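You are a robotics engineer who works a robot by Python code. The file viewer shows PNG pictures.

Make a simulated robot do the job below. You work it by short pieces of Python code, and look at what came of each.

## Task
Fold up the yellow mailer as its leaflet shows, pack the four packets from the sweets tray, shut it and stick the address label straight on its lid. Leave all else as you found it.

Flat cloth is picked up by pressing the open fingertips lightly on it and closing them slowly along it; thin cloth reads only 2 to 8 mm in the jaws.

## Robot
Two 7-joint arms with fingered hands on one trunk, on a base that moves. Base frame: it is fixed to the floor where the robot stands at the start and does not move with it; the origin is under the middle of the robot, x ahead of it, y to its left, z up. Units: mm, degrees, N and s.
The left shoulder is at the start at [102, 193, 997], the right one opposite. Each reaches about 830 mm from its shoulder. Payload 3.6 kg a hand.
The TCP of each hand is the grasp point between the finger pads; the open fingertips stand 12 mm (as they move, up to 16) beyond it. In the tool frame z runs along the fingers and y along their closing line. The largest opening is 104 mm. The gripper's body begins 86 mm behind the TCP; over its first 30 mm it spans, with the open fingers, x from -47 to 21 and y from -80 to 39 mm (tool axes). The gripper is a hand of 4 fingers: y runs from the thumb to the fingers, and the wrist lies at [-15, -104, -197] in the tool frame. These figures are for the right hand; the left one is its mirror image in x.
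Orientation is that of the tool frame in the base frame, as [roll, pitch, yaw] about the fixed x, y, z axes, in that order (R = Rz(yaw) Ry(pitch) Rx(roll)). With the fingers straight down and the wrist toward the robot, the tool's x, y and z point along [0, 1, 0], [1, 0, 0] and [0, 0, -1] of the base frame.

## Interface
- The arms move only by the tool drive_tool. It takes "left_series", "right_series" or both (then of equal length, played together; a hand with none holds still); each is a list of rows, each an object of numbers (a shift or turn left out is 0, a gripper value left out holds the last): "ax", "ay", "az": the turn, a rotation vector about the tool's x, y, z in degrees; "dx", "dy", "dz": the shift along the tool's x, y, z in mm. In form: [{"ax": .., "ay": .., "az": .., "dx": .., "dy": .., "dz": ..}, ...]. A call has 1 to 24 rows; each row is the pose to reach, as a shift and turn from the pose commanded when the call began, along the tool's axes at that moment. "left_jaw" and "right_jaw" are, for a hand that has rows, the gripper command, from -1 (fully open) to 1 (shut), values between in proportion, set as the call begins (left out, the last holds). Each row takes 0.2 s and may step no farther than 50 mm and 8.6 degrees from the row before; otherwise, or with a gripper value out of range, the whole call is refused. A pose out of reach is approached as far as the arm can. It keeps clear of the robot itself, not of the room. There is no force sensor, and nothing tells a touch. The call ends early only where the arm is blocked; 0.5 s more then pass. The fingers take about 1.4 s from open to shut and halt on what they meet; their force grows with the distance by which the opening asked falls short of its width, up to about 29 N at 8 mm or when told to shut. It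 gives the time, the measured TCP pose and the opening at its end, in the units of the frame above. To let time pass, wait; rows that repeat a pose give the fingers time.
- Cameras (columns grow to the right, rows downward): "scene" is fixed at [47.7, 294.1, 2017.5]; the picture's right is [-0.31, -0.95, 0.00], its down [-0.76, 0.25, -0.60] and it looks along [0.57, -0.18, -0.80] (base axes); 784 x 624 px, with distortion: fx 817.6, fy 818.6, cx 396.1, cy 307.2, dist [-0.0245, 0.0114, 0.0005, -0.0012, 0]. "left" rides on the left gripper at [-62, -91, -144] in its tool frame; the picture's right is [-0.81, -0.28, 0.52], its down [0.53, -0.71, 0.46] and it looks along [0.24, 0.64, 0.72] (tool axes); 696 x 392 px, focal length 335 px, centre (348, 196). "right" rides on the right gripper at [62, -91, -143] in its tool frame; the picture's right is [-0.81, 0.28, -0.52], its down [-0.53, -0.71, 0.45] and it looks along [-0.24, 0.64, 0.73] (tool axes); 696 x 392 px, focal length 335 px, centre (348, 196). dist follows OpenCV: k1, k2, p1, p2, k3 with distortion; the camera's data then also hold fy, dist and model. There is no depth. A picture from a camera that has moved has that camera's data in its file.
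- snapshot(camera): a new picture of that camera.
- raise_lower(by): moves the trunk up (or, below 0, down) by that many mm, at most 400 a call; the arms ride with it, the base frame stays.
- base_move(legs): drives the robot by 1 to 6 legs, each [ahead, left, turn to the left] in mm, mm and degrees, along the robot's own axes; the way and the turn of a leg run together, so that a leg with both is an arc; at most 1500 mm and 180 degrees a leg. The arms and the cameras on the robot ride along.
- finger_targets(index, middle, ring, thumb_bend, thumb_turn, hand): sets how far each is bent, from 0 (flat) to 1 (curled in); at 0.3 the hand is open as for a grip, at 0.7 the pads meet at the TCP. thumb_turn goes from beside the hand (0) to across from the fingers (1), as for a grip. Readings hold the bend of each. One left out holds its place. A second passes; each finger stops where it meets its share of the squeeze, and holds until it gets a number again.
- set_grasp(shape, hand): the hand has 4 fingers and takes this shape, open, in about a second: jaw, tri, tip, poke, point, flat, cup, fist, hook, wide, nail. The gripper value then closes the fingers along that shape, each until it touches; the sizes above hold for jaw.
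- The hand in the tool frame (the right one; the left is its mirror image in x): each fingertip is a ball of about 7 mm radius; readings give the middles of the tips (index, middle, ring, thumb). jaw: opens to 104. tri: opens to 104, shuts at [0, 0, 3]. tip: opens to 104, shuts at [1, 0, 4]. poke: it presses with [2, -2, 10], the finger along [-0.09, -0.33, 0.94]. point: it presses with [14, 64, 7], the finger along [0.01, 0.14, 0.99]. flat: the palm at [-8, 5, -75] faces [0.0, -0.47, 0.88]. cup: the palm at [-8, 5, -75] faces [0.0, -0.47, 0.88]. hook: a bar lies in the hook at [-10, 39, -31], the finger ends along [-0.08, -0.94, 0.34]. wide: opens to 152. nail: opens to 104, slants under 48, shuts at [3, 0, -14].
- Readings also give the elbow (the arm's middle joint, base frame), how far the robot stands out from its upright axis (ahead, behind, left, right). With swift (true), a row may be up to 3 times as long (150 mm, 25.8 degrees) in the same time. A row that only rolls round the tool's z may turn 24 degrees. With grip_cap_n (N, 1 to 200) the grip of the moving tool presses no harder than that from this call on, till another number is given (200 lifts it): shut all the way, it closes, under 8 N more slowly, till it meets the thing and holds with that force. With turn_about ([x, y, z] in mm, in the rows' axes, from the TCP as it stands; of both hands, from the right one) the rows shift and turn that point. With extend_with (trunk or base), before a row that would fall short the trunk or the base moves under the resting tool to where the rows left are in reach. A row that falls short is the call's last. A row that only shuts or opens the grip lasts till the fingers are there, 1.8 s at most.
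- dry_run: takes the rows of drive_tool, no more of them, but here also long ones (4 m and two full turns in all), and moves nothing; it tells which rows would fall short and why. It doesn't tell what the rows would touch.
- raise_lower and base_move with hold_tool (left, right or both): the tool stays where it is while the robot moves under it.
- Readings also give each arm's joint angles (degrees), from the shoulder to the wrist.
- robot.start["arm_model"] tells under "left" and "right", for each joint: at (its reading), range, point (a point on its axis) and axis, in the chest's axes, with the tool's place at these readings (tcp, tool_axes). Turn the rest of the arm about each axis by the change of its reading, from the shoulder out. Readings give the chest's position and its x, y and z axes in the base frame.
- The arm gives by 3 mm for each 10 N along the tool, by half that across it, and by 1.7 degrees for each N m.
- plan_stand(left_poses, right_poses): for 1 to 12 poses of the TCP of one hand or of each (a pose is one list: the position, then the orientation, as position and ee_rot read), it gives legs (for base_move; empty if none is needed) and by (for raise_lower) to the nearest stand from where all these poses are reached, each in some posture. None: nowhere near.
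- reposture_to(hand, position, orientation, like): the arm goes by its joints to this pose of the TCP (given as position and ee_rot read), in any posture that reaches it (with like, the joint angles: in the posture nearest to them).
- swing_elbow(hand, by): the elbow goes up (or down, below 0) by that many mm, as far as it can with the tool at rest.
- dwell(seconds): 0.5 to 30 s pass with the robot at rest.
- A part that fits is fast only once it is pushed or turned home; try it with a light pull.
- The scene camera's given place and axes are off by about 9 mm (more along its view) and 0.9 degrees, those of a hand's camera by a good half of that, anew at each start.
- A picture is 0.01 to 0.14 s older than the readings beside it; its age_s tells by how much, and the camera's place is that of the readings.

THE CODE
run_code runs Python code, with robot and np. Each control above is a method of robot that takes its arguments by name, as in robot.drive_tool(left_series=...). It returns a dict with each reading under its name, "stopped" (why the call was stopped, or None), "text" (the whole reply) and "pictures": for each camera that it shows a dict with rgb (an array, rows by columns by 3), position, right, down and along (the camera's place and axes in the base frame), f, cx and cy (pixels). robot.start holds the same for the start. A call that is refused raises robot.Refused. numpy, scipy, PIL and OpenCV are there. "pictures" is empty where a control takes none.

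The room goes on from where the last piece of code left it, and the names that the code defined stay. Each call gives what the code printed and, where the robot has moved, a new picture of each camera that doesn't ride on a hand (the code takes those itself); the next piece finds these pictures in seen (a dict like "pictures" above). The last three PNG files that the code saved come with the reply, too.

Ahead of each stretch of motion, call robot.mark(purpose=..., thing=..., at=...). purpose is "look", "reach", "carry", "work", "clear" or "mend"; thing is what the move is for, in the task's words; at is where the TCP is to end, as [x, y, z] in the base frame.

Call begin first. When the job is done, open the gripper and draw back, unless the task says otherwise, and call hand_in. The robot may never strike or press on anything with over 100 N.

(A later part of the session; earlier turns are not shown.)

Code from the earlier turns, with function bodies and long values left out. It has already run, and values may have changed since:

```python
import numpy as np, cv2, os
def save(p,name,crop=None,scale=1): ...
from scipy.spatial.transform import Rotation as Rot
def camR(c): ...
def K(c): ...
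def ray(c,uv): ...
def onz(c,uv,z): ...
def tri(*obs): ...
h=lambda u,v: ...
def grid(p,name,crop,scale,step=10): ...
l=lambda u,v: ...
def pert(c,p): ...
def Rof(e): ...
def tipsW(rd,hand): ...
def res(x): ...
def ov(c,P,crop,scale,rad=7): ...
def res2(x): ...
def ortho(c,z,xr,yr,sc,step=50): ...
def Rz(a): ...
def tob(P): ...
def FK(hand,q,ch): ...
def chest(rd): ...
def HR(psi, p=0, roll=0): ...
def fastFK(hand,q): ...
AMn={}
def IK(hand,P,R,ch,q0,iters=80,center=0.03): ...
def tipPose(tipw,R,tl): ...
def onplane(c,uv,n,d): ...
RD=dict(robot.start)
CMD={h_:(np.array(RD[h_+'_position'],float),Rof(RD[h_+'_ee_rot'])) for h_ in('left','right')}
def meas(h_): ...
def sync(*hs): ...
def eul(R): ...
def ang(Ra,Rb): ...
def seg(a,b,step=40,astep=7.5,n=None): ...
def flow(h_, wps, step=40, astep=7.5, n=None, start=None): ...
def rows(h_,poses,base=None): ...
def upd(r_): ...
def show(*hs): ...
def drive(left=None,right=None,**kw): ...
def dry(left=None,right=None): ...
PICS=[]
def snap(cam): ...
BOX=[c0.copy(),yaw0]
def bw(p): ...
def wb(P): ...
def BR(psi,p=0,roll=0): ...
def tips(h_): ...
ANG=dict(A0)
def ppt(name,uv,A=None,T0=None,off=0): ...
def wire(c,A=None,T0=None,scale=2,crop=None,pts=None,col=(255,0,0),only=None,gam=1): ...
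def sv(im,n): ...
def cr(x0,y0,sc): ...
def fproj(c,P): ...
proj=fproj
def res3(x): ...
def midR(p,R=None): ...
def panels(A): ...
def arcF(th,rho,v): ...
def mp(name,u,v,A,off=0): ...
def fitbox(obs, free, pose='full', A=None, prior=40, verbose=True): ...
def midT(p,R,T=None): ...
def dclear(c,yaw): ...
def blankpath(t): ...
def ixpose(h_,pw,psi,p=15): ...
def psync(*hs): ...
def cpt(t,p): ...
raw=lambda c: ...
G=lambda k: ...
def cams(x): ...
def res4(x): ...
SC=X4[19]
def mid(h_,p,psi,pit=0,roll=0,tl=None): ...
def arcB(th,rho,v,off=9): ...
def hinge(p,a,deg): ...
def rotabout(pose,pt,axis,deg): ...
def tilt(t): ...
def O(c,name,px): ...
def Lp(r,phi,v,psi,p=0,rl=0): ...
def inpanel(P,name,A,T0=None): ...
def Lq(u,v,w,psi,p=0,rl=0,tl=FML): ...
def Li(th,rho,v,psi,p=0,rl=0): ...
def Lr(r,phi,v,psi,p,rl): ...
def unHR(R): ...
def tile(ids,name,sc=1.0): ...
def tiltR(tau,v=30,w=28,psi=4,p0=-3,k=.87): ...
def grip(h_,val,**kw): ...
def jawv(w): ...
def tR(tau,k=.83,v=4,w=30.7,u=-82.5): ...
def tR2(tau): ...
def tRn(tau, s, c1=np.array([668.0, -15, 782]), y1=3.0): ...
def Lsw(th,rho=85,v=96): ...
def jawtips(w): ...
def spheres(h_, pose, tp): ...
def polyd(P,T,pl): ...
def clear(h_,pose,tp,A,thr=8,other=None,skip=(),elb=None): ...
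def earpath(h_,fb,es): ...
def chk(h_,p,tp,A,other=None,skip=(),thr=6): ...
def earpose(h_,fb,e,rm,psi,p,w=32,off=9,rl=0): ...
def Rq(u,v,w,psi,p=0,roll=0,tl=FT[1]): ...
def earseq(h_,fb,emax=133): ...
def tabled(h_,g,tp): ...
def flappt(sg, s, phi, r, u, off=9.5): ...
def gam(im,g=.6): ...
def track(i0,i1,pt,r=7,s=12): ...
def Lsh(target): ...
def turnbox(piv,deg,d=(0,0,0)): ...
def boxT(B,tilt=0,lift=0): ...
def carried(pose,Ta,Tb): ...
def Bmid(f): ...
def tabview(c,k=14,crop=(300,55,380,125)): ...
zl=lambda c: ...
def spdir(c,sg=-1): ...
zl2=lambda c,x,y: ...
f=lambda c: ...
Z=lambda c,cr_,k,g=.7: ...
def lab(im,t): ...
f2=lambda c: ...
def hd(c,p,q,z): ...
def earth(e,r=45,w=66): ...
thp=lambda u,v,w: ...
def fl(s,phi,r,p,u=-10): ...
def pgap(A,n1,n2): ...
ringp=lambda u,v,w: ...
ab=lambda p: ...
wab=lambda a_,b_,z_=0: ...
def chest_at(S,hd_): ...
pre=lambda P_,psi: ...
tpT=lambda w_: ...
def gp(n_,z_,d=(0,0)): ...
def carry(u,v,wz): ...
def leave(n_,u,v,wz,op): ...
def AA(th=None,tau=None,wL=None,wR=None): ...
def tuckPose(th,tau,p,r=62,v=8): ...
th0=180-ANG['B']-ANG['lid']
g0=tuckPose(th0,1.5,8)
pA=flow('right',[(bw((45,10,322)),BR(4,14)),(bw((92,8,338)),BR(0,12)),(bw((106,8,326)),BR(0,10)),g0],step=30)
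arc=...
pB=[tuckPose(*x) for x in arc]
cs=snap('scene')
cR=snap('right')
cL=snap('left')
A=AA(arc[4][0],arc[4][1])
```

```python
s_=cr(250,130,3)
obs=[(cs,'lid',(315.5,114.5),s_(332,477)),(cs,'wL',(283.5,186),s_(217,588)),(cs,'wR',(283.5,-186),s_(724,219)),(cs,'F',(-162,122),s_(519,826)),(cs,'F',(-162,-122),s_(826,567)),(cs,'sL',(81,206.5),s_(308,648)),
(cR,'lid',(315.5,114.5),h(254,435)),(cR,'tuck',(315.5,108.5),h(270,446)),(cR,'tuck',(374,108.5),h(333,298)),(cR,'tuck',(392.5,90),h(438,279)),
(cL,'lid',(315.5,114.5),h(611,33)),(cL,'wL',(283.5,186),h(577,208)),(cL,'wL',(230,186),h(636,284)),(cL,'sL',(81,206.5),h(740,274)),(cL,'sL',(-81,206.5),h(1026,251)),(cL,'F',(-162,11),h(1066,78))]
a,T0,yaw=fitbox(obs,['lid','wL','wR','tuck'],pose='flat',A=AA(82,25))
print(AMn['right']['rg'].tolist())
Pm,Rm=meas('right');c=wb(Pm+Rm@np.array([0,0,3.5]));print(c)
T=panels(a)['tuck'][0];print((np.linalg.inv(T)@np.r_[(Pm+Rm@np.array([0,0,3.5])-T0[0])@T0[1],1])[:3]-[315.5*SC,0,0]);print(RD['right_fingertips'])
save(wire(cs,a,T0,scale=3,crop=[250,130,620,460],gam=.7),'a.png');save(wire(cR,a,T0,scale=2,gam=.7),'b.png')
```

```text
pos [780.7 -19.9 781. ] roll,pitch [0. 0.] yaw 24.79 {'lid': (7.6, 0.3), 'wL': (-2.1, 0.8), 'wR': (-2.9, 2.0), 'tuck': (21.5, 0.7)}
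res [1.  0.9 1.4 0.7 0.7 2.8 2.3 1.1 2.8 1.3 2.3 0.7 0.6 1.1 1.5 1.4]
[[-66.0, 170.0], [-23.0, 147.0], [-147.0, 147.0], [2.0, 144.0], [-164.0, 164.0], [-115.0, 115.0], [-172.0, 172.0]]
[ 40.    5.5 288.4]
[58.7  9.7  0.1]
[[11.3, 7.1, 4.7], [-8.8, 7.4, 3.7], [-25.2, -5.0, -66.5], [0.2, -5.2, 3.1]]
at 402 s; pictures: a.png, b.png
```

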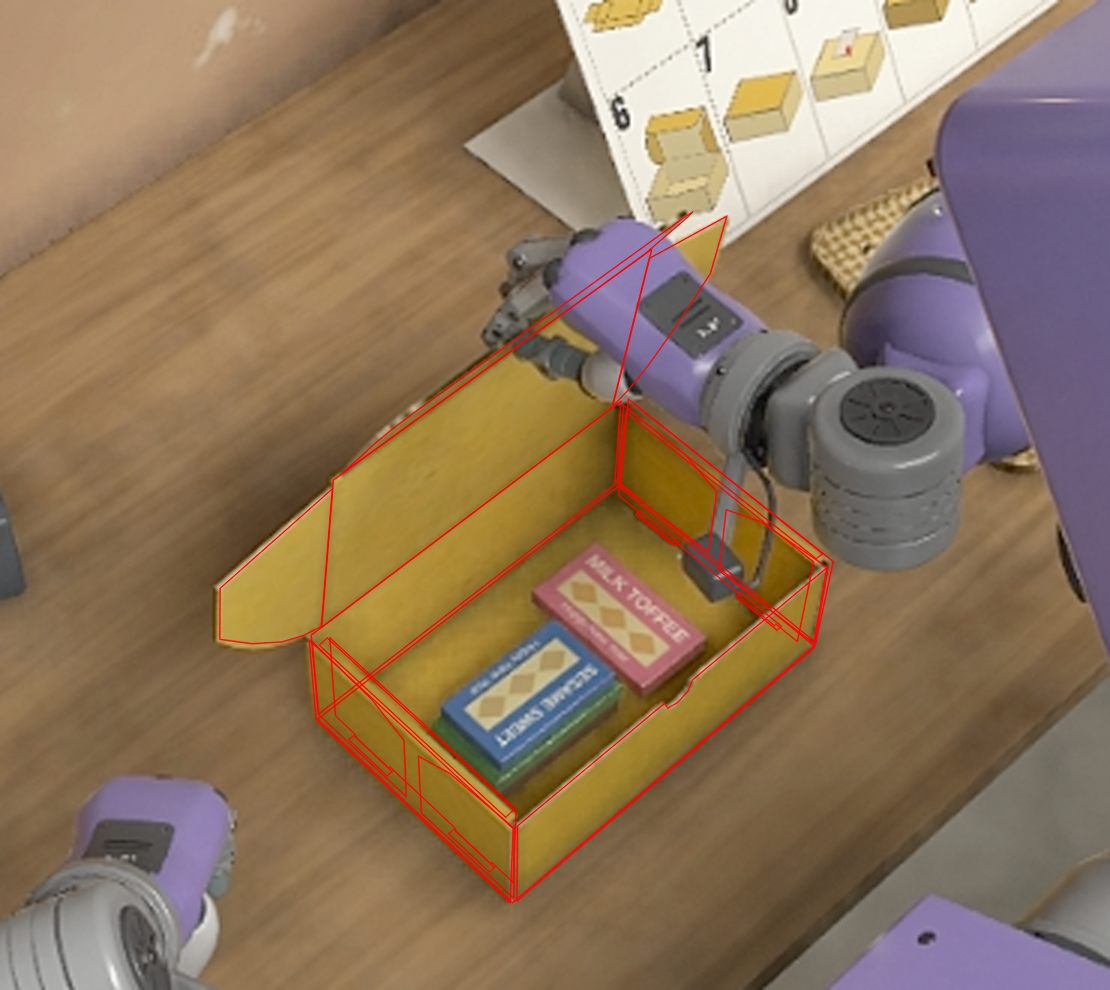

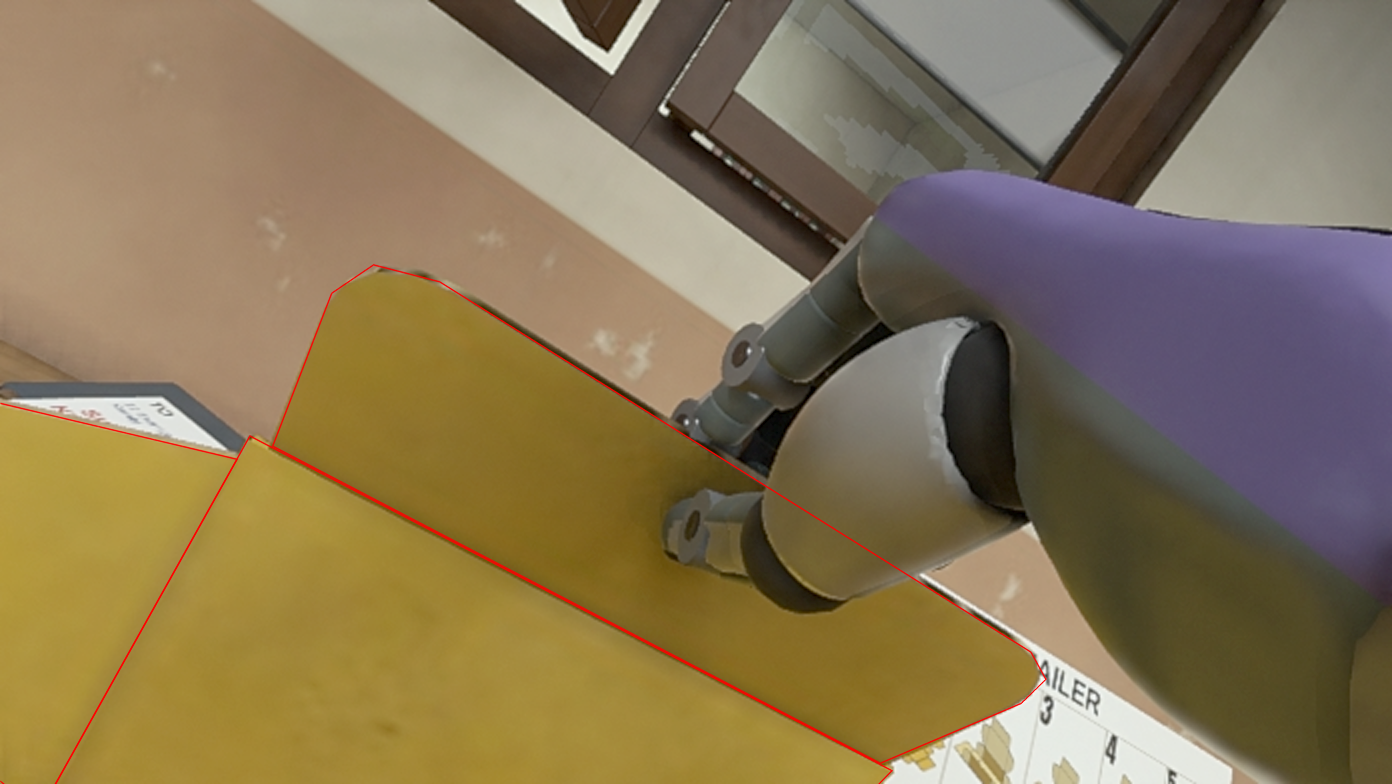

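```python
BOX[0]=np.array([779.2,-18.8,782.]);BOX[1]=25.0
psync('right')
arc=[(84,32,46),(85,43,51),(85.5,54,57),(86,65,63),(86,76,69),(86,86,75),(86,95,81),(86,103,87)]
pB=[tuckPose(*x,r=58.5,v=7) for x in arc]
print(wb(CMD['right'][0]))
for x,g in zip(arc,pB): print(x,np.round(wb(g[0])),clear('right',g,tpT(2),AA(x[0],x[1]),thr=14,skip=('tuck',)))
t=dry(right=pB)
if 'every row' in t:
    drive(right=pB);show()
    cs=snap('scene');cR=snap('right');cL=snap('left')
    A=AA(86,103)
    save(wire(cs,A,scale=3,crop=[250,130,620,460],gam=.7),'a.png');save(wire(cR,A,scale=2,gam=.7),'b.png');save(wire(cL,A,scale=2,gam=.7),'c.png')
```

```text
[ 35.6   7.8 291. ]
(84, 32, 46) [ 30.   7. 288.] []
(85, 43, 51) [ 25.   7. 281.] []
(85.5, 54, 57) [ 19.   7. 273.] []
(86, 65, 63) [ 15.   7. 263.] []
(86, 76, 69) [ 12.   7. 252.] []
(86, 86, 75) [ 10.   7. 241.] []
(86, 95, 81) [ 11.   7. 232.] []
(86, 103, 87) [ 12.   7. 223.] []
every row is in reach
right fingertips at the last pose, as now bent (base frame): [[789.0, 8.0, 1006.0], [796.0, -11.0, 1006.0], [739.0, -55.0, 999.0], [790.0, -4.0, 994.0]]
left pos [587.2 241.7 980.1] dev [-0.4 -0.2 -1.5] rotdev [-0.  -0.1  0. ] w 39.7 q [ 91.  93. -52. 120. 112. -56. -25.] elbow [ 194.  286. 1139.]
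right pos [ 786.4   -3.5 1001.8] dev [-0.7  3.9 -3.7] rotdev [ 0.9 -0.6  0.4] w 0.1 q [  97.   24. -112.  119.  -68. -109.   95.] elbow [ 765. -333.  993.]
at 404 s; pictures: scene, a.png, b.png, c.png
```

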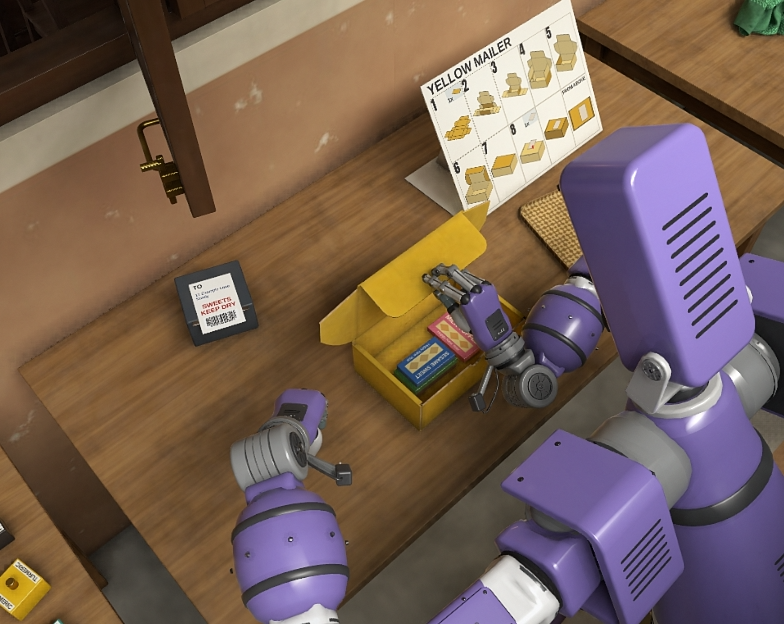

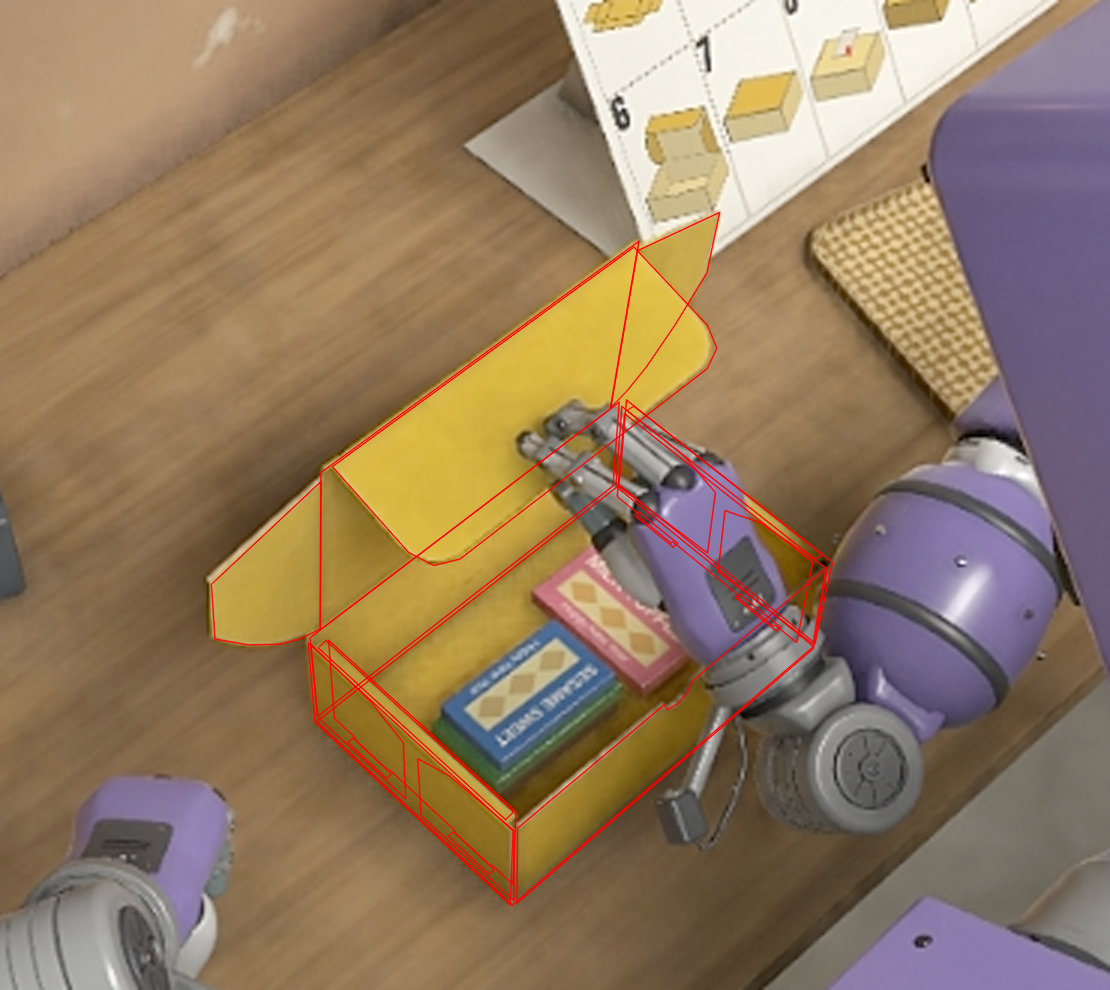

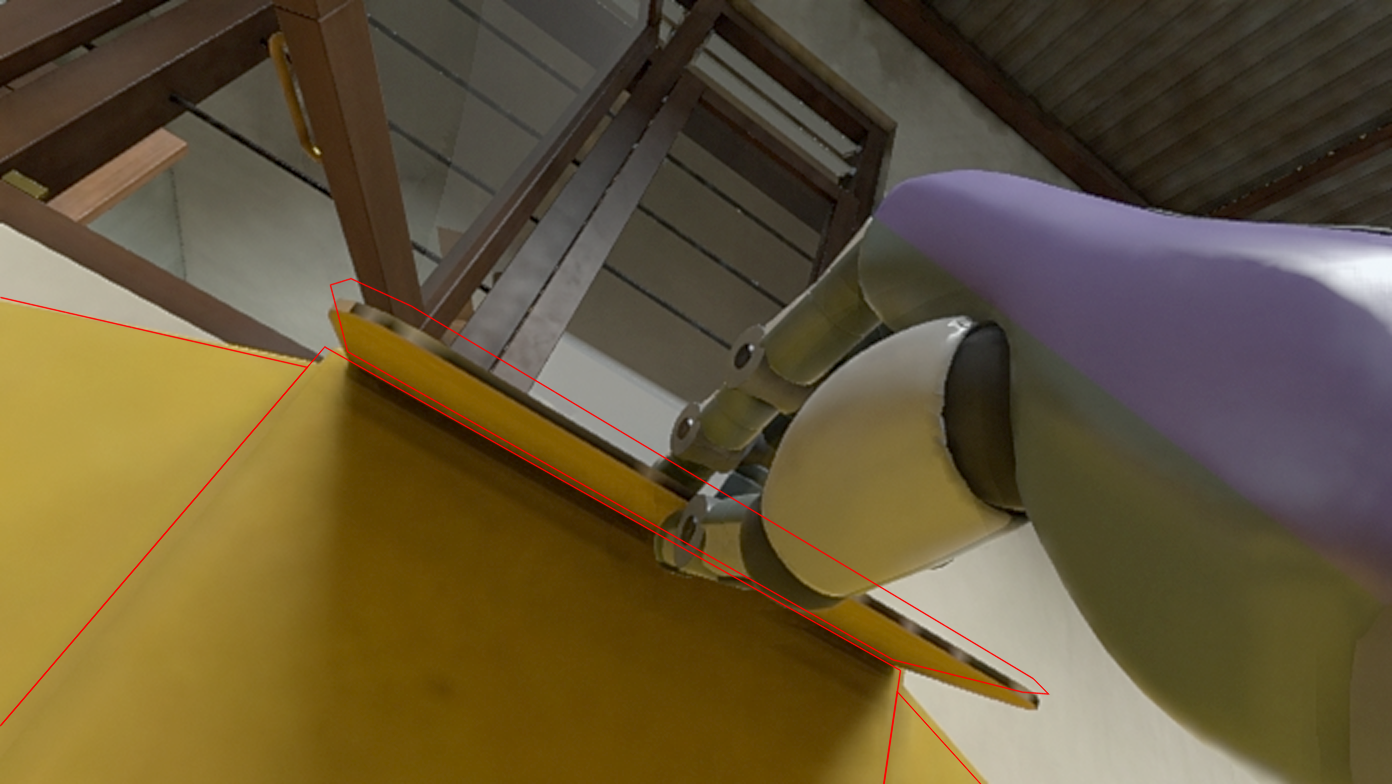

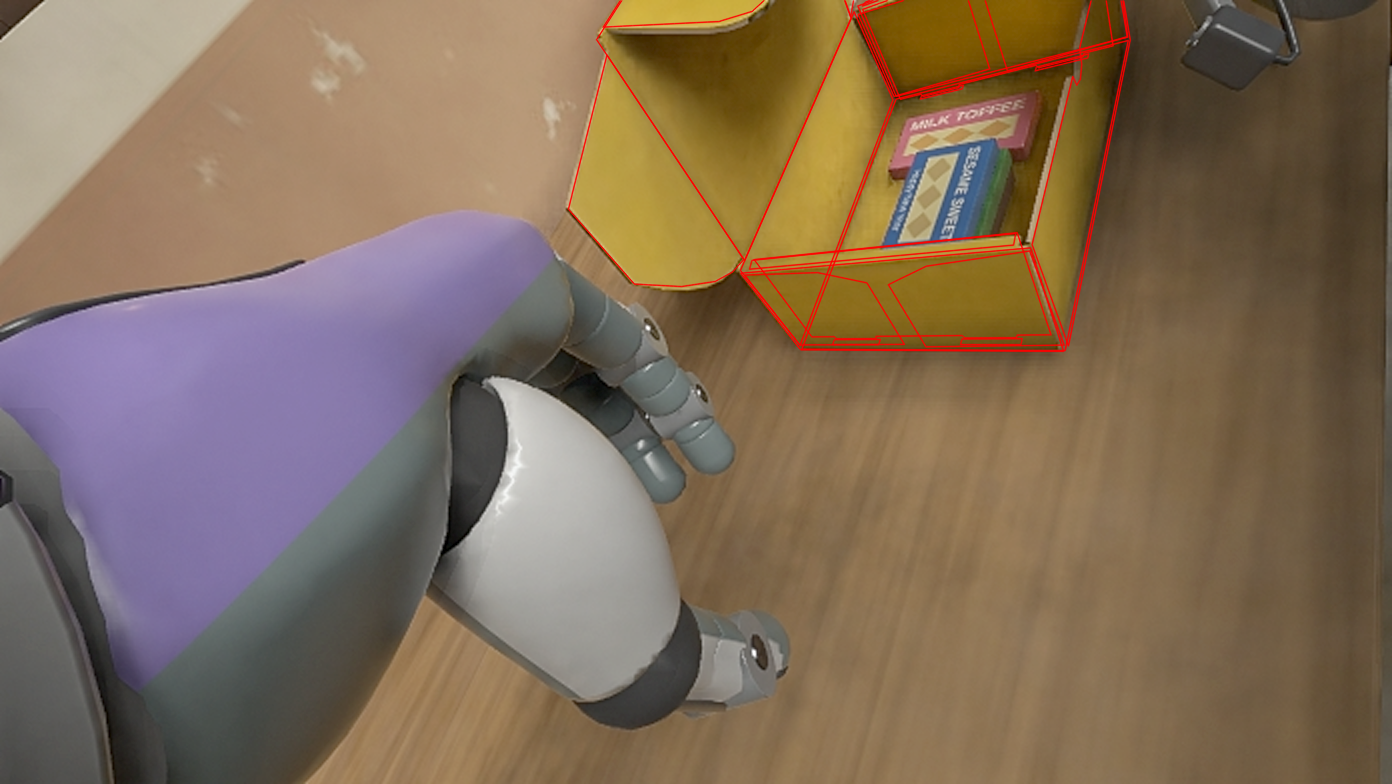

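```python
def cornerR(hand,psi,lean,rho):
    sg=1 if hand=='left' else -1
    # box frame: psi (>0: fingers inboard), lean outboard, rho: turned with the closing lid
    Rb=Rot.from_euler('y',-rho,degrees=True).as_matrix()@Rot.from_euler('x',-sg*lean,degrees=True).as_matrix()@HR(-sg*psi)
    return Rz(BOX[1])@Rb
def cornerPose(hand,A,hh,d,psi,lean,rho,w,off=-9):
    sg=1 if hand=='left' else -1;mi=np.array([-sg,1,1.])
    q=mp('wL' if sg>0 else 'wR',162.5+hh/SC,sg*(114.5+d/SC),A,off=off)
    return tipPose(bw(q),cornerR(hand,psi,lean,rho),jawtips(w)[3]*mi)
def inlid(hand,pose,A,tp):
    sg=1 if hand=='left' else -1;mi=np.array([-sg,1,1.]);T=np.linalg.inv(panels(A)['lid'][0])
    o=[]
    for t in tp:
        x=(T@np.r_[wb(pose[0]+pose[1]@(t*mi)),1])[:3];o.append([x[0]-162.5*SC,sg*x[1]-114.5*SC,x[2]])
    return np.array(o)   # h, s (outboard), n (inward)
def gaps(hand,pose,tp,A):
    N,C,Rr=spheres(hand,pose,tp);Pb=wb(C);o={}
    for n,(T,pl) in panels(A).items():
        if n in('lid','tuck','wL','wR','sL','sR','p1L','p1R','F','B'): o[n]=polyd(Pb.copy(),T,pl)-Rr
    return N,o
N,_,_=spheres('left',CMD['left'],jawtips(60));print(N)
from scipy.optimize import brentq
def solvepsi(hand,A,hh,d,lean,rho,w,gap=0):
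    f=lambda ps:inlid(hand,cornerPose(hand,A,hh,d,ps,lean,rho,w),A,jawtips(w))[:3,2].max()+9+gap
    try: return brentq(f,0,100)
    except ValueError: return np.nan
def report(hand,A,pose,w,q0=None):
    N,o=gaps(hand,pose,jawtips(w),A);s=''
    for n,dv in o.items():
        dv=dv.copy()
        for i,nm in enumerate(N):
            last=(i==len(N)-1 or N[i+1]!=nm)
            if last and ((nm=='thumb' and n[0]=='w') or (nm=='indextip' and n=='lid')): dv[i]=99
        if dv.min()<9: s+=f' {n}:{N[dv.argmin()]} {dv.min():.0f}'
    q,e,pts=IK(hand,*pose,chest(RD),q0 if q0 is not None else RD[hand+'_joint angles'])
    il=inlid(hand,pose,A,jawtips(w))
    print('  tcp',np.round(wb(pose[0])),'idx',np.round(il[0]),'thumb w',round(wb(pose[0]+pose[1]@jawtips(w)[3])[2]),s,'| q',np.round(q),'e',round(e,1));return q
for w in(60,80):
  for lean in(15,25,35):
    A=AA(86,68,wL=102);ps=solvepsi('left',A,100,45,lean,0,w);print(w,lean,round(ps));report('left',A,cornerPose('left',A,100,45,ps,lean,0,w),w)
```

```text
['index', 'index', 'index', 'index', 'index', 'index', 'index', 'indextip', 'indextip', 'indextip', 'middle', 'middle', 'middle', 'middle', 'middle', 'middle', 'middle', 'middletip', 'middletip', 'middletip', 'ring', 'ring', 'ring', 'ring', 'ring', 'ring', 'ring', 'ringtip', 'ringtip', 'ringtip', 'thenar', 'thenar', 'thenar', 'thenar', 'thumb', 'thumb', 'thumb', 'thumb', 'thumb', 'palm', 'palm', 'palm', 'palm', 'palm', 'palm', 'palm', 'palm', 'palm', 'palm', 'flange', 'flange', 'flange', 'wrist', 'cam']
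60 15 37
  tcp [ 60.  95. 189.] idx [108. -48.  -9.] thumb w 180  lid:indextip 5 tuck:index 5 wL:thumb 3 | q [ 99.  48. -58. 109.  76. -61.  22.] e 0.0
60 25 38
  tcp [ 60.  97. 192.] idx [117. -46.  -9.] thumb w 180  lid:indextip 5 tuck:index 8 wL:thumb 5 | q [ 91.  50. -51. 108.  82. -54.  17.] e 0.0
60 35 39
  tcp [ 60.  99. 196.] idx [125. -42.  -9.] thumb w 180  lid:indextip 5 wL:thumb 7 | q [ 82.  51. -43. 107.  90. -48.  10.] e 0.0
80 15 51
  tcp [ 60.  81. 192.] idx [115. -74.  -9.] thumb w 180  lid:indextip 3 tuck:index 3 wL:thumb 3 | q [ 98.  45. -55. 104.  85. -62.   3.] e 0.0
80 25 51
  tcp [ 60.  84. 198.] idx [128. -70.  -9.] thumb w 180  lid:indextip 3 tuck:index 7 wL:thumb 4 | q [ 88.  46. -46. 103.  90. -58.  -3.] e 0.0
80 35 52
  tcp [ 59.  87. 204.] idx [140. -64.  -9.] thumb w 180  lid:indextip 3 tuck:indextip 6 wL:thumb 6 | q [ 78.  43. -33. 102.  95. -57. -10.] e 0.0
at 404 s; pictures: none, as the robot has not moved
```

```python
w=62
for hand in('left','right'):
  for k in(.5,.75):
    q=RD[hand+'_joint angles'] if hand=='left' else [91,50,-51,108,82,-54,17]
    for th in(86,70,55,45,36):
        A=AA(th,68,wL=100,wR=100);rho=k*(86-th);hh=100+ (86-th)*.2;ps=solvepsi(hand,A,hh,44,24,rho,w);print(hand,k,th,np.round(ps),end='')
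        if np.isfinite(ps): q=report(hand,A,cornerPose(hand,A,hh,44,ps,24,rho,w),w,q)
print('fold')
q=RD['left_joint angles']
for phi,d,ps,lean in((-5,54,70,8),(20,54,58,12),(45,52,44,16),(70,48,37,20),(90,45,36,23),(102,44,37,24)):
    A=AA(86,106,wL=phi);print(phi,np.round(solvepsi('left',A,98,d,lean,0,w)),end='');q=report('left',A,cornerPose('left',A,98,d,ps,lean,0,w),w,q)
```

```text
left 0.5 86 41.0  tcp [ 60.  96. 193.] idx [118. -48.  -9.] thumb w 180  lid:indextip 4 tuck:index 9 wL:thumb 5 | q [ 91.  50. -51. 107.  84. -55.  12.] e 0.0
left 0.5 70 43.0  tcp [ 32.  95. 182.] idx [114. -50.  -9.] thumb w 165  lid:indextip 5 wL:thumb 5 | q [ 83.  55. -48. 118.  77. -47.  12.] e 0.0
left 0.5 55 44.0  tcp [  8.  95. 165.] idx [111. -51.  -9.] thumb w 145  lid:indextip 6 wL:thumb 5 | q [ 75.  60. -47. 126.  67. -38.  13.] e 0.0
left 0.5 45 44.0  tcp [ -4.  95. 151.] idx [108. -51.  -9.] thumb w 128  lid:indextip 7 wL:thumb 4 | q [ 69.  62. -46. 130.  58. -33.  14.] e 0.0
left 0.5 36 44.0  tcp [-13.  95. 136.] idx [105. -51.  -9.] thumb w 112  lid:indextip 7 wL:thumb 4 | q [ 61.  62. -44. 132.  48. -28.  16.] e 0.0
left 0.75 86 41.0  tcp [ 60.  96. 193.] idx [118. -48.  -9.] thumb w 180  lid:indextip 4 tuck:index 9 wL:thumb 5 | q [ 91.  50. -51. 107.  84. -55.  12.] e 0.0
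left 0.75 70 42.0  tcp [ 31.  96. 184.] idx [117. -49.  -9.] thumb w 165  lid:indextip 5 wL:thumb 5 | q [ 82.  57. -48. 121.  72. -44.  14.] e 0.0
left 0.75 55 43.0  tcp [  6.  95. 168.] idx [117. -50.  -9.] thumb w 145  lid:indextip 5 wL:thumb 5 | q [ 71.  62. -46. 130.  55. -33.  17.] e 0.0
left 0.75 45 43.0  tcp [ -8.  95. 154.] idx [117. -50.  -9.] thumb w 128  lid:indextip 6 wL:thumb 5 | q [ 61.  63. -43. 133.  41. -26.  20.] e 0.0
left 0.75 36 44.0  tcp [-18.  95. 139.] idx [117. -50.  -9.] thumb w 112  lid:indextip 6 wL:thumb 5 | q [ 49.  62. -39. 135.  27. -20.  21.] e 0.0
right 0.5 86 41.0  tcp [ 60. -96. 193.] idx [118. -48.  -9.] thumb w 180  lid:indextip 4 tuck:index 9 wR:thumb 5 | q [ 87.  53. -45. 106.  88. -57.   6.] e 0.0
right 0.5 70 43.0  tcp [ 32. -95. 182.] idx [114. -50.  -9.] thumb w 165  lid:indextip 5 wR:thumb 5 | q [ 77.  59. -41. 117.  83. -48.   4.] e 0.0
right 0.5 55 44.0  tcp [  8. -95. 165.] idx [111. -51.  -9.] thumb w 145  lid:indextip 6 wR:thumb 5 | q [ 68.  64. -39. 125.  77. -37.   2.] e 0.0
right 0.5 45 44.0  tcp [ -4. -95. 151.] idx [108. -51.  -9.] thumb w 128  lid:indextip 7 wR:thumb 4 | q [ 62.  67. -39. 128.  70. -29.   3.] e 0.0
right 0.5 36 44.0  tcp [-13. -95. 136.] idx [105. -51.  -9.] thumb w 112  lid:indextip 7 wR:thumb 4 | q [ 56.  69. -39. 131.  60. -22.   6.] e 0.0
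right 0.75 86 41.0  tcp [ 60. -96. 193.] idx [118. -48.  -9.] thumb w 180  lid:indextip 4 tuck:index 9 wR:thumb 5 | q [ 87.  53. -45. 106.  88. -57.   6.] e 0.0
right 0.75 70 42.0  tcp [ 31. -96. 184.] idx [117. -49.  -9.] thumb w 165  lid:indextip 5 wR:thumb 5 | q [ 76.  61. -41. 120.  80. -44.   5.] e 0.0
right 0.75 55 43.0  tcp [  6. -95. 168.] idx [117. -50.  -9.] thumb w 145  lid:indextip 5 wR:thumb 5 | q [ 65.  67. -40. 129.  67. -29.   6.] e 0.0
right 0.75 45 43.0  tcp [ -8. -95. 154.] idx [117. -50.  -9.] thumb w 128  lid:indextip 6 wR:thumb 5 | q [ 54.  70. -37. 132.  52. -19.  10.] e 0.0
right 0.75 36 44.0  tcp [-18. -95. 139.] idx [117. -50.  -9.] thumb w 112  lid:indextip 6 wR:thumb 5 | q [ 42.  68. -31. 133.  37. -13.  14.] e 0.0
fold
-5 90.0  tcp [105. 133. 190.] idx [106. -21. -35.] thumb w 182  wL:thumb -2 | q [103.  39. -54.  80.  99. -75. -35.] e 0.0
20 72.0  tcp [ 88. 138. 190.] idx [109. -13. -26.] thumb w 181  wL:thumb 0 | q [ 98.  45. -51.  91.  94. -68. -19.] e 0.0
45 55.0  tcp [ 75. 135. 189.] idx [109. -12. -21.] thumb w 179  wL:thumb 2 | q [ 95.  50. -51. 101.  87. -62.   2.] e 0.0
70 44.0  tcp [ 66. 121. 189.] idx [110. -22. -16.] thumb w 178  wL:thumb 4 | q [ 93.  51. -52. 107.  82. -58.  15.] e 0.0
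90 41.0  tcp [ 63. 106. 190.] idx [113. -36. -13.] thumb w 178  wL:thumb 5 | q [ 91.  51. -51. 108.  80. -56.  19.] e 0.0
102 41.0  tcp [ 62.  97. 190.] idx [114. -46. -12.] thumb w 178  lid:indextip 8 wL:thumb 5 | q [ 91.  49. -51. 108.  80. -56.  18.] e 0.0
at 404 s; pictures: none, as the robot has not moved
```

```python
A0=AA(86,106,wL=-2,wR=-2);wj=62
gL=cornerPose('left',AA(86,106,wL=-13),98,54,78,10,-7,wj)
psync('left');print(np.round(wb(CMD['left'][0])),unHR(CMD['left'][1]))
up=np.array([0,0,1.]);u_=Rz(BOX[1])[:,0];v_=Rz(BOX[1])[:,1]
pA=flow('left',[(bw((10,262,243)),cornerR('left',58,4,0)),(bw((88,192,258)),cornerR('left',72,8,-3)),(gL[0]+up*42+u_*4+v_*16,gL[1]),gL],step=32)
oth=spheres('right',meas('right'),tpT(2))
for g in pA: print(np.round(wb(g[0])),clear('left',g,jawtips(wj),A0,thr=14,other=oth))
fold=[(-13,54,78,10,-7),(0,54,76,11,-6),(12,54,70,12,-5),(24,54,62,14,-4),(36,53,55,16,-3),(48,52,48,18,-2),(60,50,43,20,-1),(72,48,40,22,0),(83,47,38,23,0),(92,46,37,24,0),(98,45,37,24,0)]
pB=[cornerPose('left',AA(86,106,wL=f[0]),99,f[1],f[2],f[3],f[4],wj) for f in fold[1:]]
for f,g in zip(fold[1:],pB): print(f[0],end='');report('left',AA(86,106,wL=f[0]),g,wj)
print([round(ang(a[1],b[1]),1) for a,b in zip([gL]+pB,pB)])
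dry(left=pA+pB)
```

```text
[-64. 317. 198.] (np.float64(-23.3), np.float64(5.0), np.float64(-0.1))
[-42. 302. 215.] []
[-19. 285. 230.] []
[  3. 267. 241.] []
[ 27. 248. 248.] []
[ 52. 228. 253.] []
[ 75. 207. 257.] []
[ 94. 184. 257.] []
[109. 156. 243.] []
[111. 139. 223.] []
[108. 129. 191.] ['wL:thumb 10']
0  tcp [ 97. 133. 192.] idx [110. -21. -24.] thumb w 183  wL:thumb 1 | q [103.  36. -53.  72. 105. -81. -41.] e 0.0
12  tcp [ 89. 135. 191.] idx [110. -18. -20.] thumb w 182  wL:thumb 1 | q [101.  40. -52.  80. 103. -77. -33.] e 0.0
24  tcp [ 83. 137. 191.] idx [111. -15. -19.] thumb w 182  wL:thumb 2 | q [ 97.  43. -50.  87.  99. -72. -23.] e 0.0
36  tcp [ 76. 135. 191.] idx [111. -15. -17.] thumb w 181  wL:thumb 2 | q [ 95.  46. -49.  94.  95. -68. -14.] e 0.0
48  tcp [ 71. 132. 191.] idx [112. -16. -16.] thumb w 180  wL:thumb 3 | q [ 93.  49. -49.  99.  91. -63.  -3.] e 0.0
60  tcp [ 67. 126. 191.] idx [113. -20. -14.] thumb w 180  wL:thumb 3 | q [ 92.  51. -50. 103.  88. -60.   5.] e 0.0
72  tcp [ 64. 118. 191.] idx [114. -26. -12.] thumb w 179  lid:indextip 8 wL:thumb 4 | q [ 91.  52. -50. 106.  85. -57.  10.] e 0.0
83  tcp [ 62. 111. 191.] idx [114. -32. -11.] thumb w 179  lid:indextip 7 wL:thumb 5 | q [ 92.  52. -51. 108.  83. -55.  15.] e 0.0
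92  tcp [ 61. 104. 191.] idx [115. -38. -11.] thumb w 179  lid:indextip 7 wL:thumb 5 | q [ 91.  51. -52. 108.  82. -55.  17.] e 0.0
98  tcp [ 61. 100. 191.] idx [115. -43. -12.] thumb w 179  lid:indextip 7 wL:thumb 5 | q [ 92.  51. -52. 108.  81. -55.  18.] e 0.0
[np.float64(2.3), np.float64(6.0), np.float64(8.1), np.float64(7.1), np.float64(7.1), np.float64(5.2), np.float64(3.4), np.float64(2.2), np.float64(1.4), np.float64(0.0)]
every row is in reach
left fingertips at the last pose, as now bent (base frame): [[819.0, 87.0, 979.0], [823.0, 103.0, 974.0], [827.0, 119.0, 972.0], [768.0, 102.0, 965.0]]
at 404 s; pictures: scene
```

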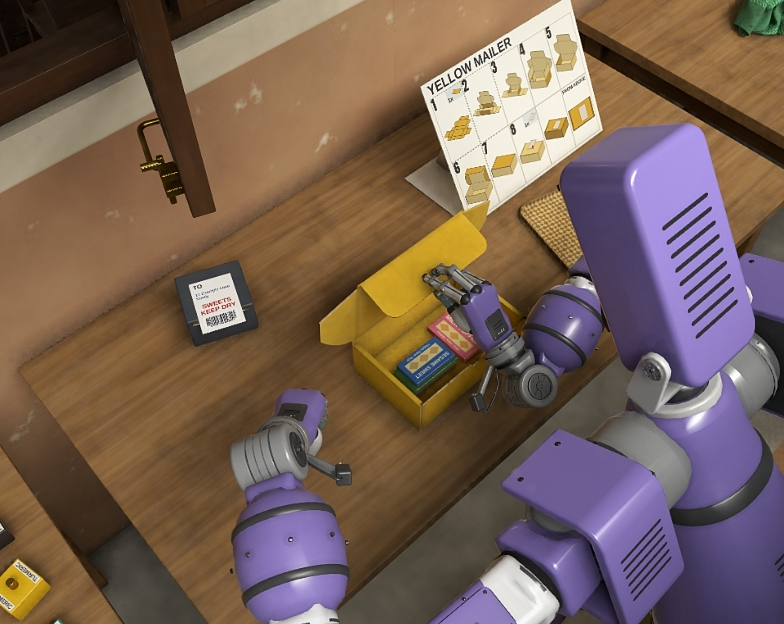

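```python
cR2=[p for p in PICS if p['cam']=='right'][-2]
save(Z(cR2,[200,0,400,100],5),'a.png');save(Z(cs,[110,90,260,240],6),'b.png')
q=RD['left_joint angles']
for g in pA+pB[::3]:
    q,e,pts=IK('left',*g,chest(RD),q);print(np.round(g[0]+g[1]@np.array([15,-104,-197.])),np.round(pts[3]))
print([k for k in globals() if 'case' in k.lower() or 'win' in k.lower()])
```

```text
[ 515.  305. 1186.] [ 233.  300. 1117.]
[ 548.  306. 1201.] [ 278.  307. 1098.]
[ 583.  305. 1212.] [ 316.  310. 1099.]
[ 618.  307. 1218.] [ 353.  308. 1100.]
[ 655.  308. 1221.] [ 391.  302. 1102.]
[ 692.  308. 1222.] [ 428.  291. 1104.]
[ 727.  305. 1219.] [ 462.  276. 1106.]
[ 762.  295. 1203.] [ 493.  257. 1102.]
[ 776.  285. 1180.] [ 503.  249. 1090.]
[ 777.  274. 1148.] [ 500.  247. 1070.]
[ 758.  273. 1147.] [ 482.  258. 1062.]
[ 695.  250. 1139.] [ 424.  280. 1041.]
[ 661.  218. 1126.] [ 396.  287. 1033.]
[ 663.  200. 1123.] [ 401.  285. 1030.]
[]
at 404 s; pictures: a.png, b.png
```

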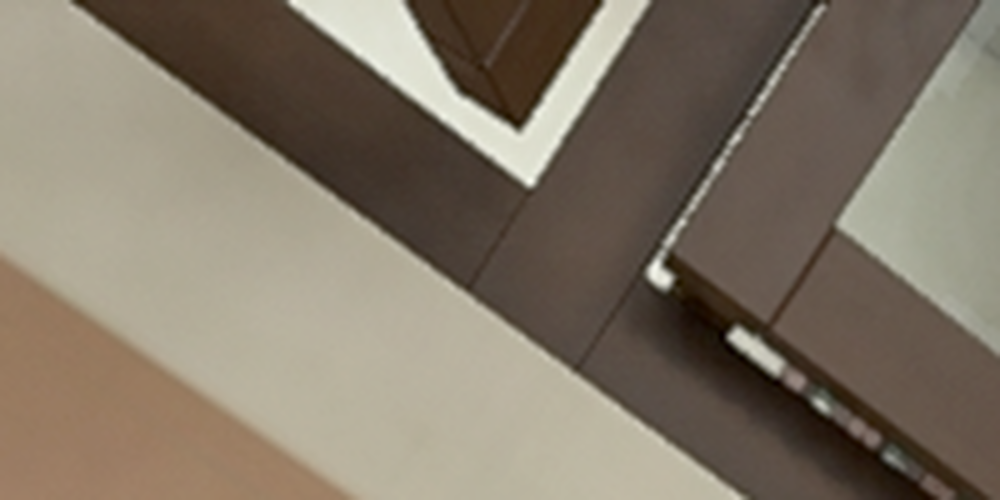

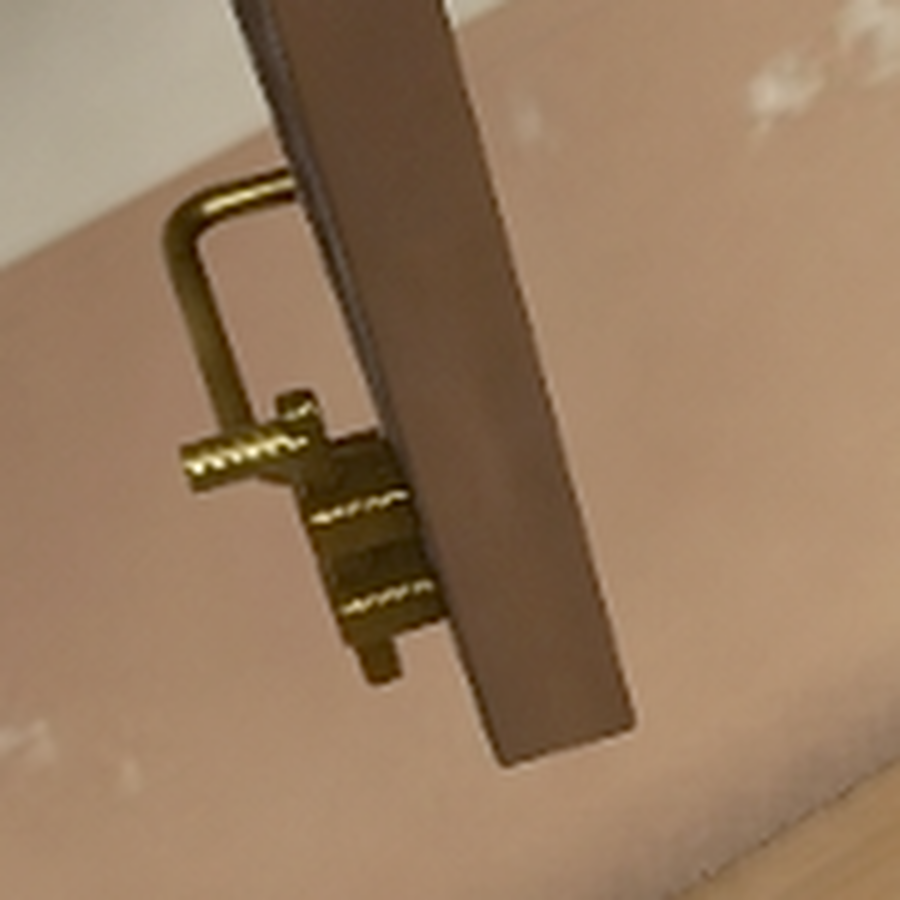

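```python
a_=cr(200,0,5);b_=cr(110,90,6)
print(tri((cR2,a_(521,130)),(cs,b_(635,723))))
print(tri((cR2,a_(461,93)),(cs,b_(503,768))))
print(tri((cR2,a_(521,130)),(cs,b_(503,768))))
```

```text
(array([ 929.8,  237.5, 1167.1]), [65.5, 65.5])
(array([ 934.2,  264.8, 1166.6]), [73.4, 73.4])
(array([ 936.1,  257.8, 1166.6]), [80.0, 80.0])
at 404 s; pictures: none, as the robot has not moved
```

```python
save(Z(cR,[100,0,300,200],5),'a.png')
for z in(1200,1250,1280,1300,1350,1400): print(z,onz(cs,b_(635,723),z),onz(cs,b_(503,768),z), [proj(cR,onz(cs,b_(635,723),z))[0],proj(cR,onz(cs,b_(503,768),z))[0]])
```

```text
1200 [ 845.9  291.7 1200. ] [ 841.8  322.1 1200. ] [array([133.4,  40.3]), array([106.6,  29.5])]
1250 [ 796.8  291.7 1250. ] [ 793.   320.2 1250. ] [array([147.1, -26.4]), array([121.4, -36.9])]
1280 [ 767.4  291.8 1280. ] [ 763.7  319.1 1280. ] [array([155.7, -68. ]), array([130.7, -78.3])]
1300 [ 747.8  291.8 1300. ] [ 744.2  318.4 1300. ] [array([161.5, -96.3]), array([ 137. , -106.5])]
1350 [ 698.7  291.8 1350. ] [ 695.4  316.5 1350. ] [array([ 176.6, -169.6]), array([ 153.3, -179.4])]
1400 [ 649.7  291.9 1400. ] [ 646.6  314.7 1400. ] [array([ 192.4, -246.4]), array([ 170.3, -255.8])]
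at 404 s; pictures: a.png
```

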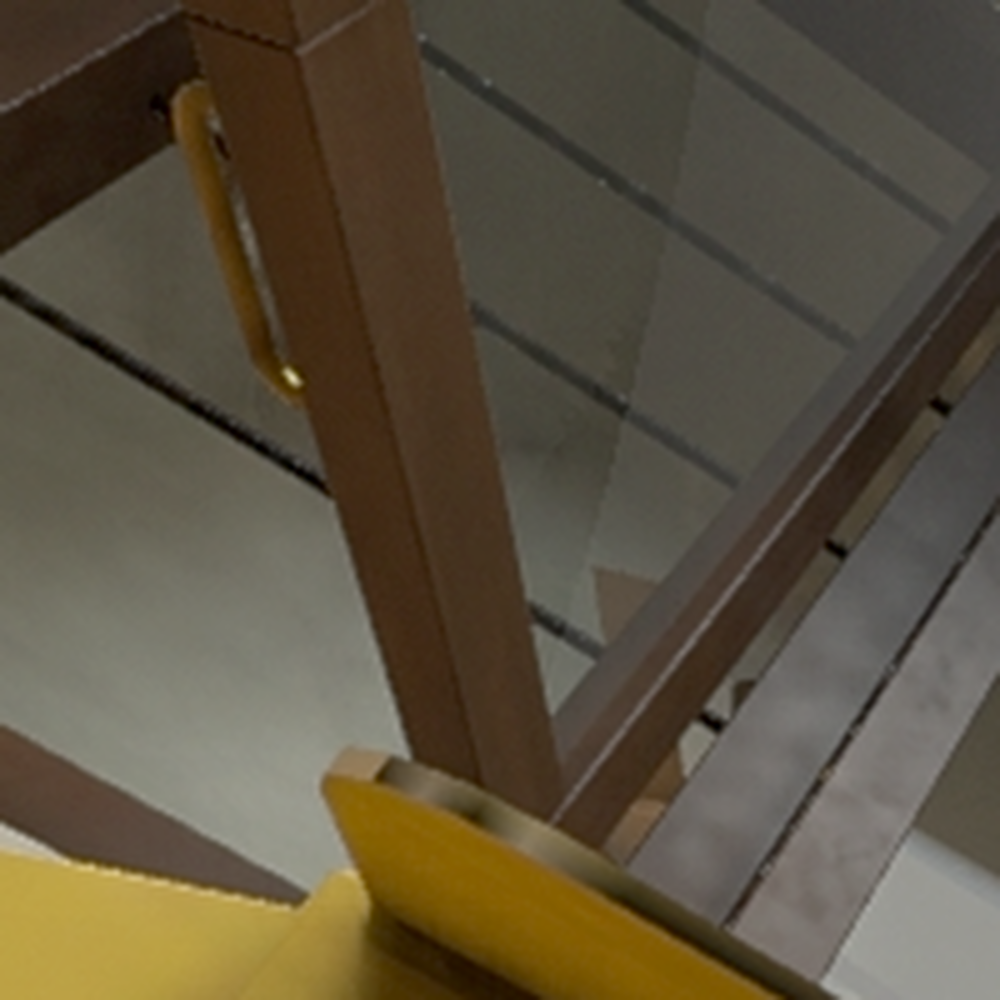

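```python
c_=cr(100,0,5)
for px in[(190,20),(410,750),(300,50),(480,780)]: print(onz(cR,c_(*px),1256))
CS0=np.array([789,306.]);e_=onz(cR,c_(445,765),1256)[:2]-CS0;CSd=e_/np.linalg.norm(e_);print(CSd,np.linalg.norm(e_))
def casd(P):
    P=np.atleast_2d(P);d=P[:,:2]-CS0;a=d@CSd;b=d@np.array([-CSd[1],CSd[0]])
    return np.sqrt(np.maximum(0,-a)**2+np.maximum(0,np.maximum(-b-16,b-45))**2+np.maximum(0,1252-P[:,2])**2)
def armcas(hand,path,q=None):
    q=q if q is not None else RD[hand+'_joint angles'];o=[]
    for g in path:
        q,e,pts=IK(hand,*g,chest(RD),q,iters=40);w_=g[0]+g[1]@np.array([15 if hand=='left' else -15,-104,-197.]);d=(pts[3]-w_)/np.linalg.norm(pts[3]-w_)
        C=np.array([w_+d*s for s in(0,70,115,160)]+[g[0]+g[1]@np.array([-62 if hand=='left' else 62,-91,-143.])]);o.append(round((casd(C)-[60,52,62,52,25]).min()))
    return o
pA=flow('left',[(bw((10,258,240)),cornerR('left',48,9,0)),(bw((82,188,254)),cornerR('left',50,14,0)),(gL[0]+up*40+u_*3+v_*16,cornerR('left',64,15,-3)),gL],step=32)
for g in pA: print(np.round(wb(g[0])),clear('left',g,jawtips(wj),A0,thr=14,other=oth))
print(armcas('left',pA+pB))
```

```text
[ 836.4  324.  1256. ]
[1081.9  341.9 1256. ]
[ 836.5  295.7 1256. ]
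[1086.7  316.4 1256. ]
[1.  0.1] 296.211805704632
[-43. 302. 213.] []
[-22. 285. 226.] []
[ -1. 267. 236.] []
[ 21. 249. 243.] []
[ 43. 229. 249.] []
[ 64. 208. 253.] []
[ 83. 187. 254.] []
[102. 162. 245.] []
[111. 144. 229.] ['wL:thumb 9']
[109. 135. 212.] ['wL:thumb 9']
[108. 129. 191.] ['wL:thumb 10']
[228, 200, 172, 145, 118, 93, 69, 40, 32, 33, 46, 51, 61, 77, 93, 109, 123, 134, 139, 142, 142]
at 404 s; pictures: none, as the robot has not moved
```

```python
t=dry(left=pA)
if 'every row' in t:
    robot.mark(purpose='reach',thing='left wing of the mailer lid',at=gL[0].round().tolist())
    drive(left=pA,left_jaw=jawv(wj),grip_cap_n=200);show()
    cs=snap('scene');cL=snap('left');cR=snap('right')
    print(RD['left_fingertips']);print(np.round(inlid('left',meas('left'),A0,np.array(RD['left_fingertips'])*[-1,1,1]),1))
    save(wire(cs,A0,scale=3,crop=[200,130,570,460],gam=.7),'a.png');save(wire(cL,A0,scale=2,gam=.7),'b.png')
```

```text
every row is in reach
left fingertips at the last pose, as now bent (base frame): [[835.0, 119.0, 975.0], [848.0, 129.0, 973.0], [863.0, 139.0, 974.0], [806.0, 166.0, 968.0]]
left pos [823.4 145.9 974.8] dev [1.2 2.4 1.8] rotdev [-0.1 -0.1  0.1] w 60.4 q [106.  32. -54.  64. 105. -85. -46.] elbow [ 502.  245. 1069.]
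right pos [ 786.9   -4.8 1001.8] dev [-0.2  2.6 -3.7] rotdev [ 0.9 -0.3  0.5] w 0.1 q [  97.   24. -112.  118.  -68. -110.   96.] elbow [ 763. -332.  994.]
[[-6.1, 37.6, 4.3], [10.5, 38.9, 3.6], [27.9, 37.4, -0.4], [0.0, -38.5, 3.0]]
[[109.1 -23.4 -35.1]
 [106.3 -21.1 -51.3]
 [106.1 -15.4 -68.3]
 [ 99.1  51.3 -23. ]]
at 407 s; pictures: scene, a.png, b.png
```

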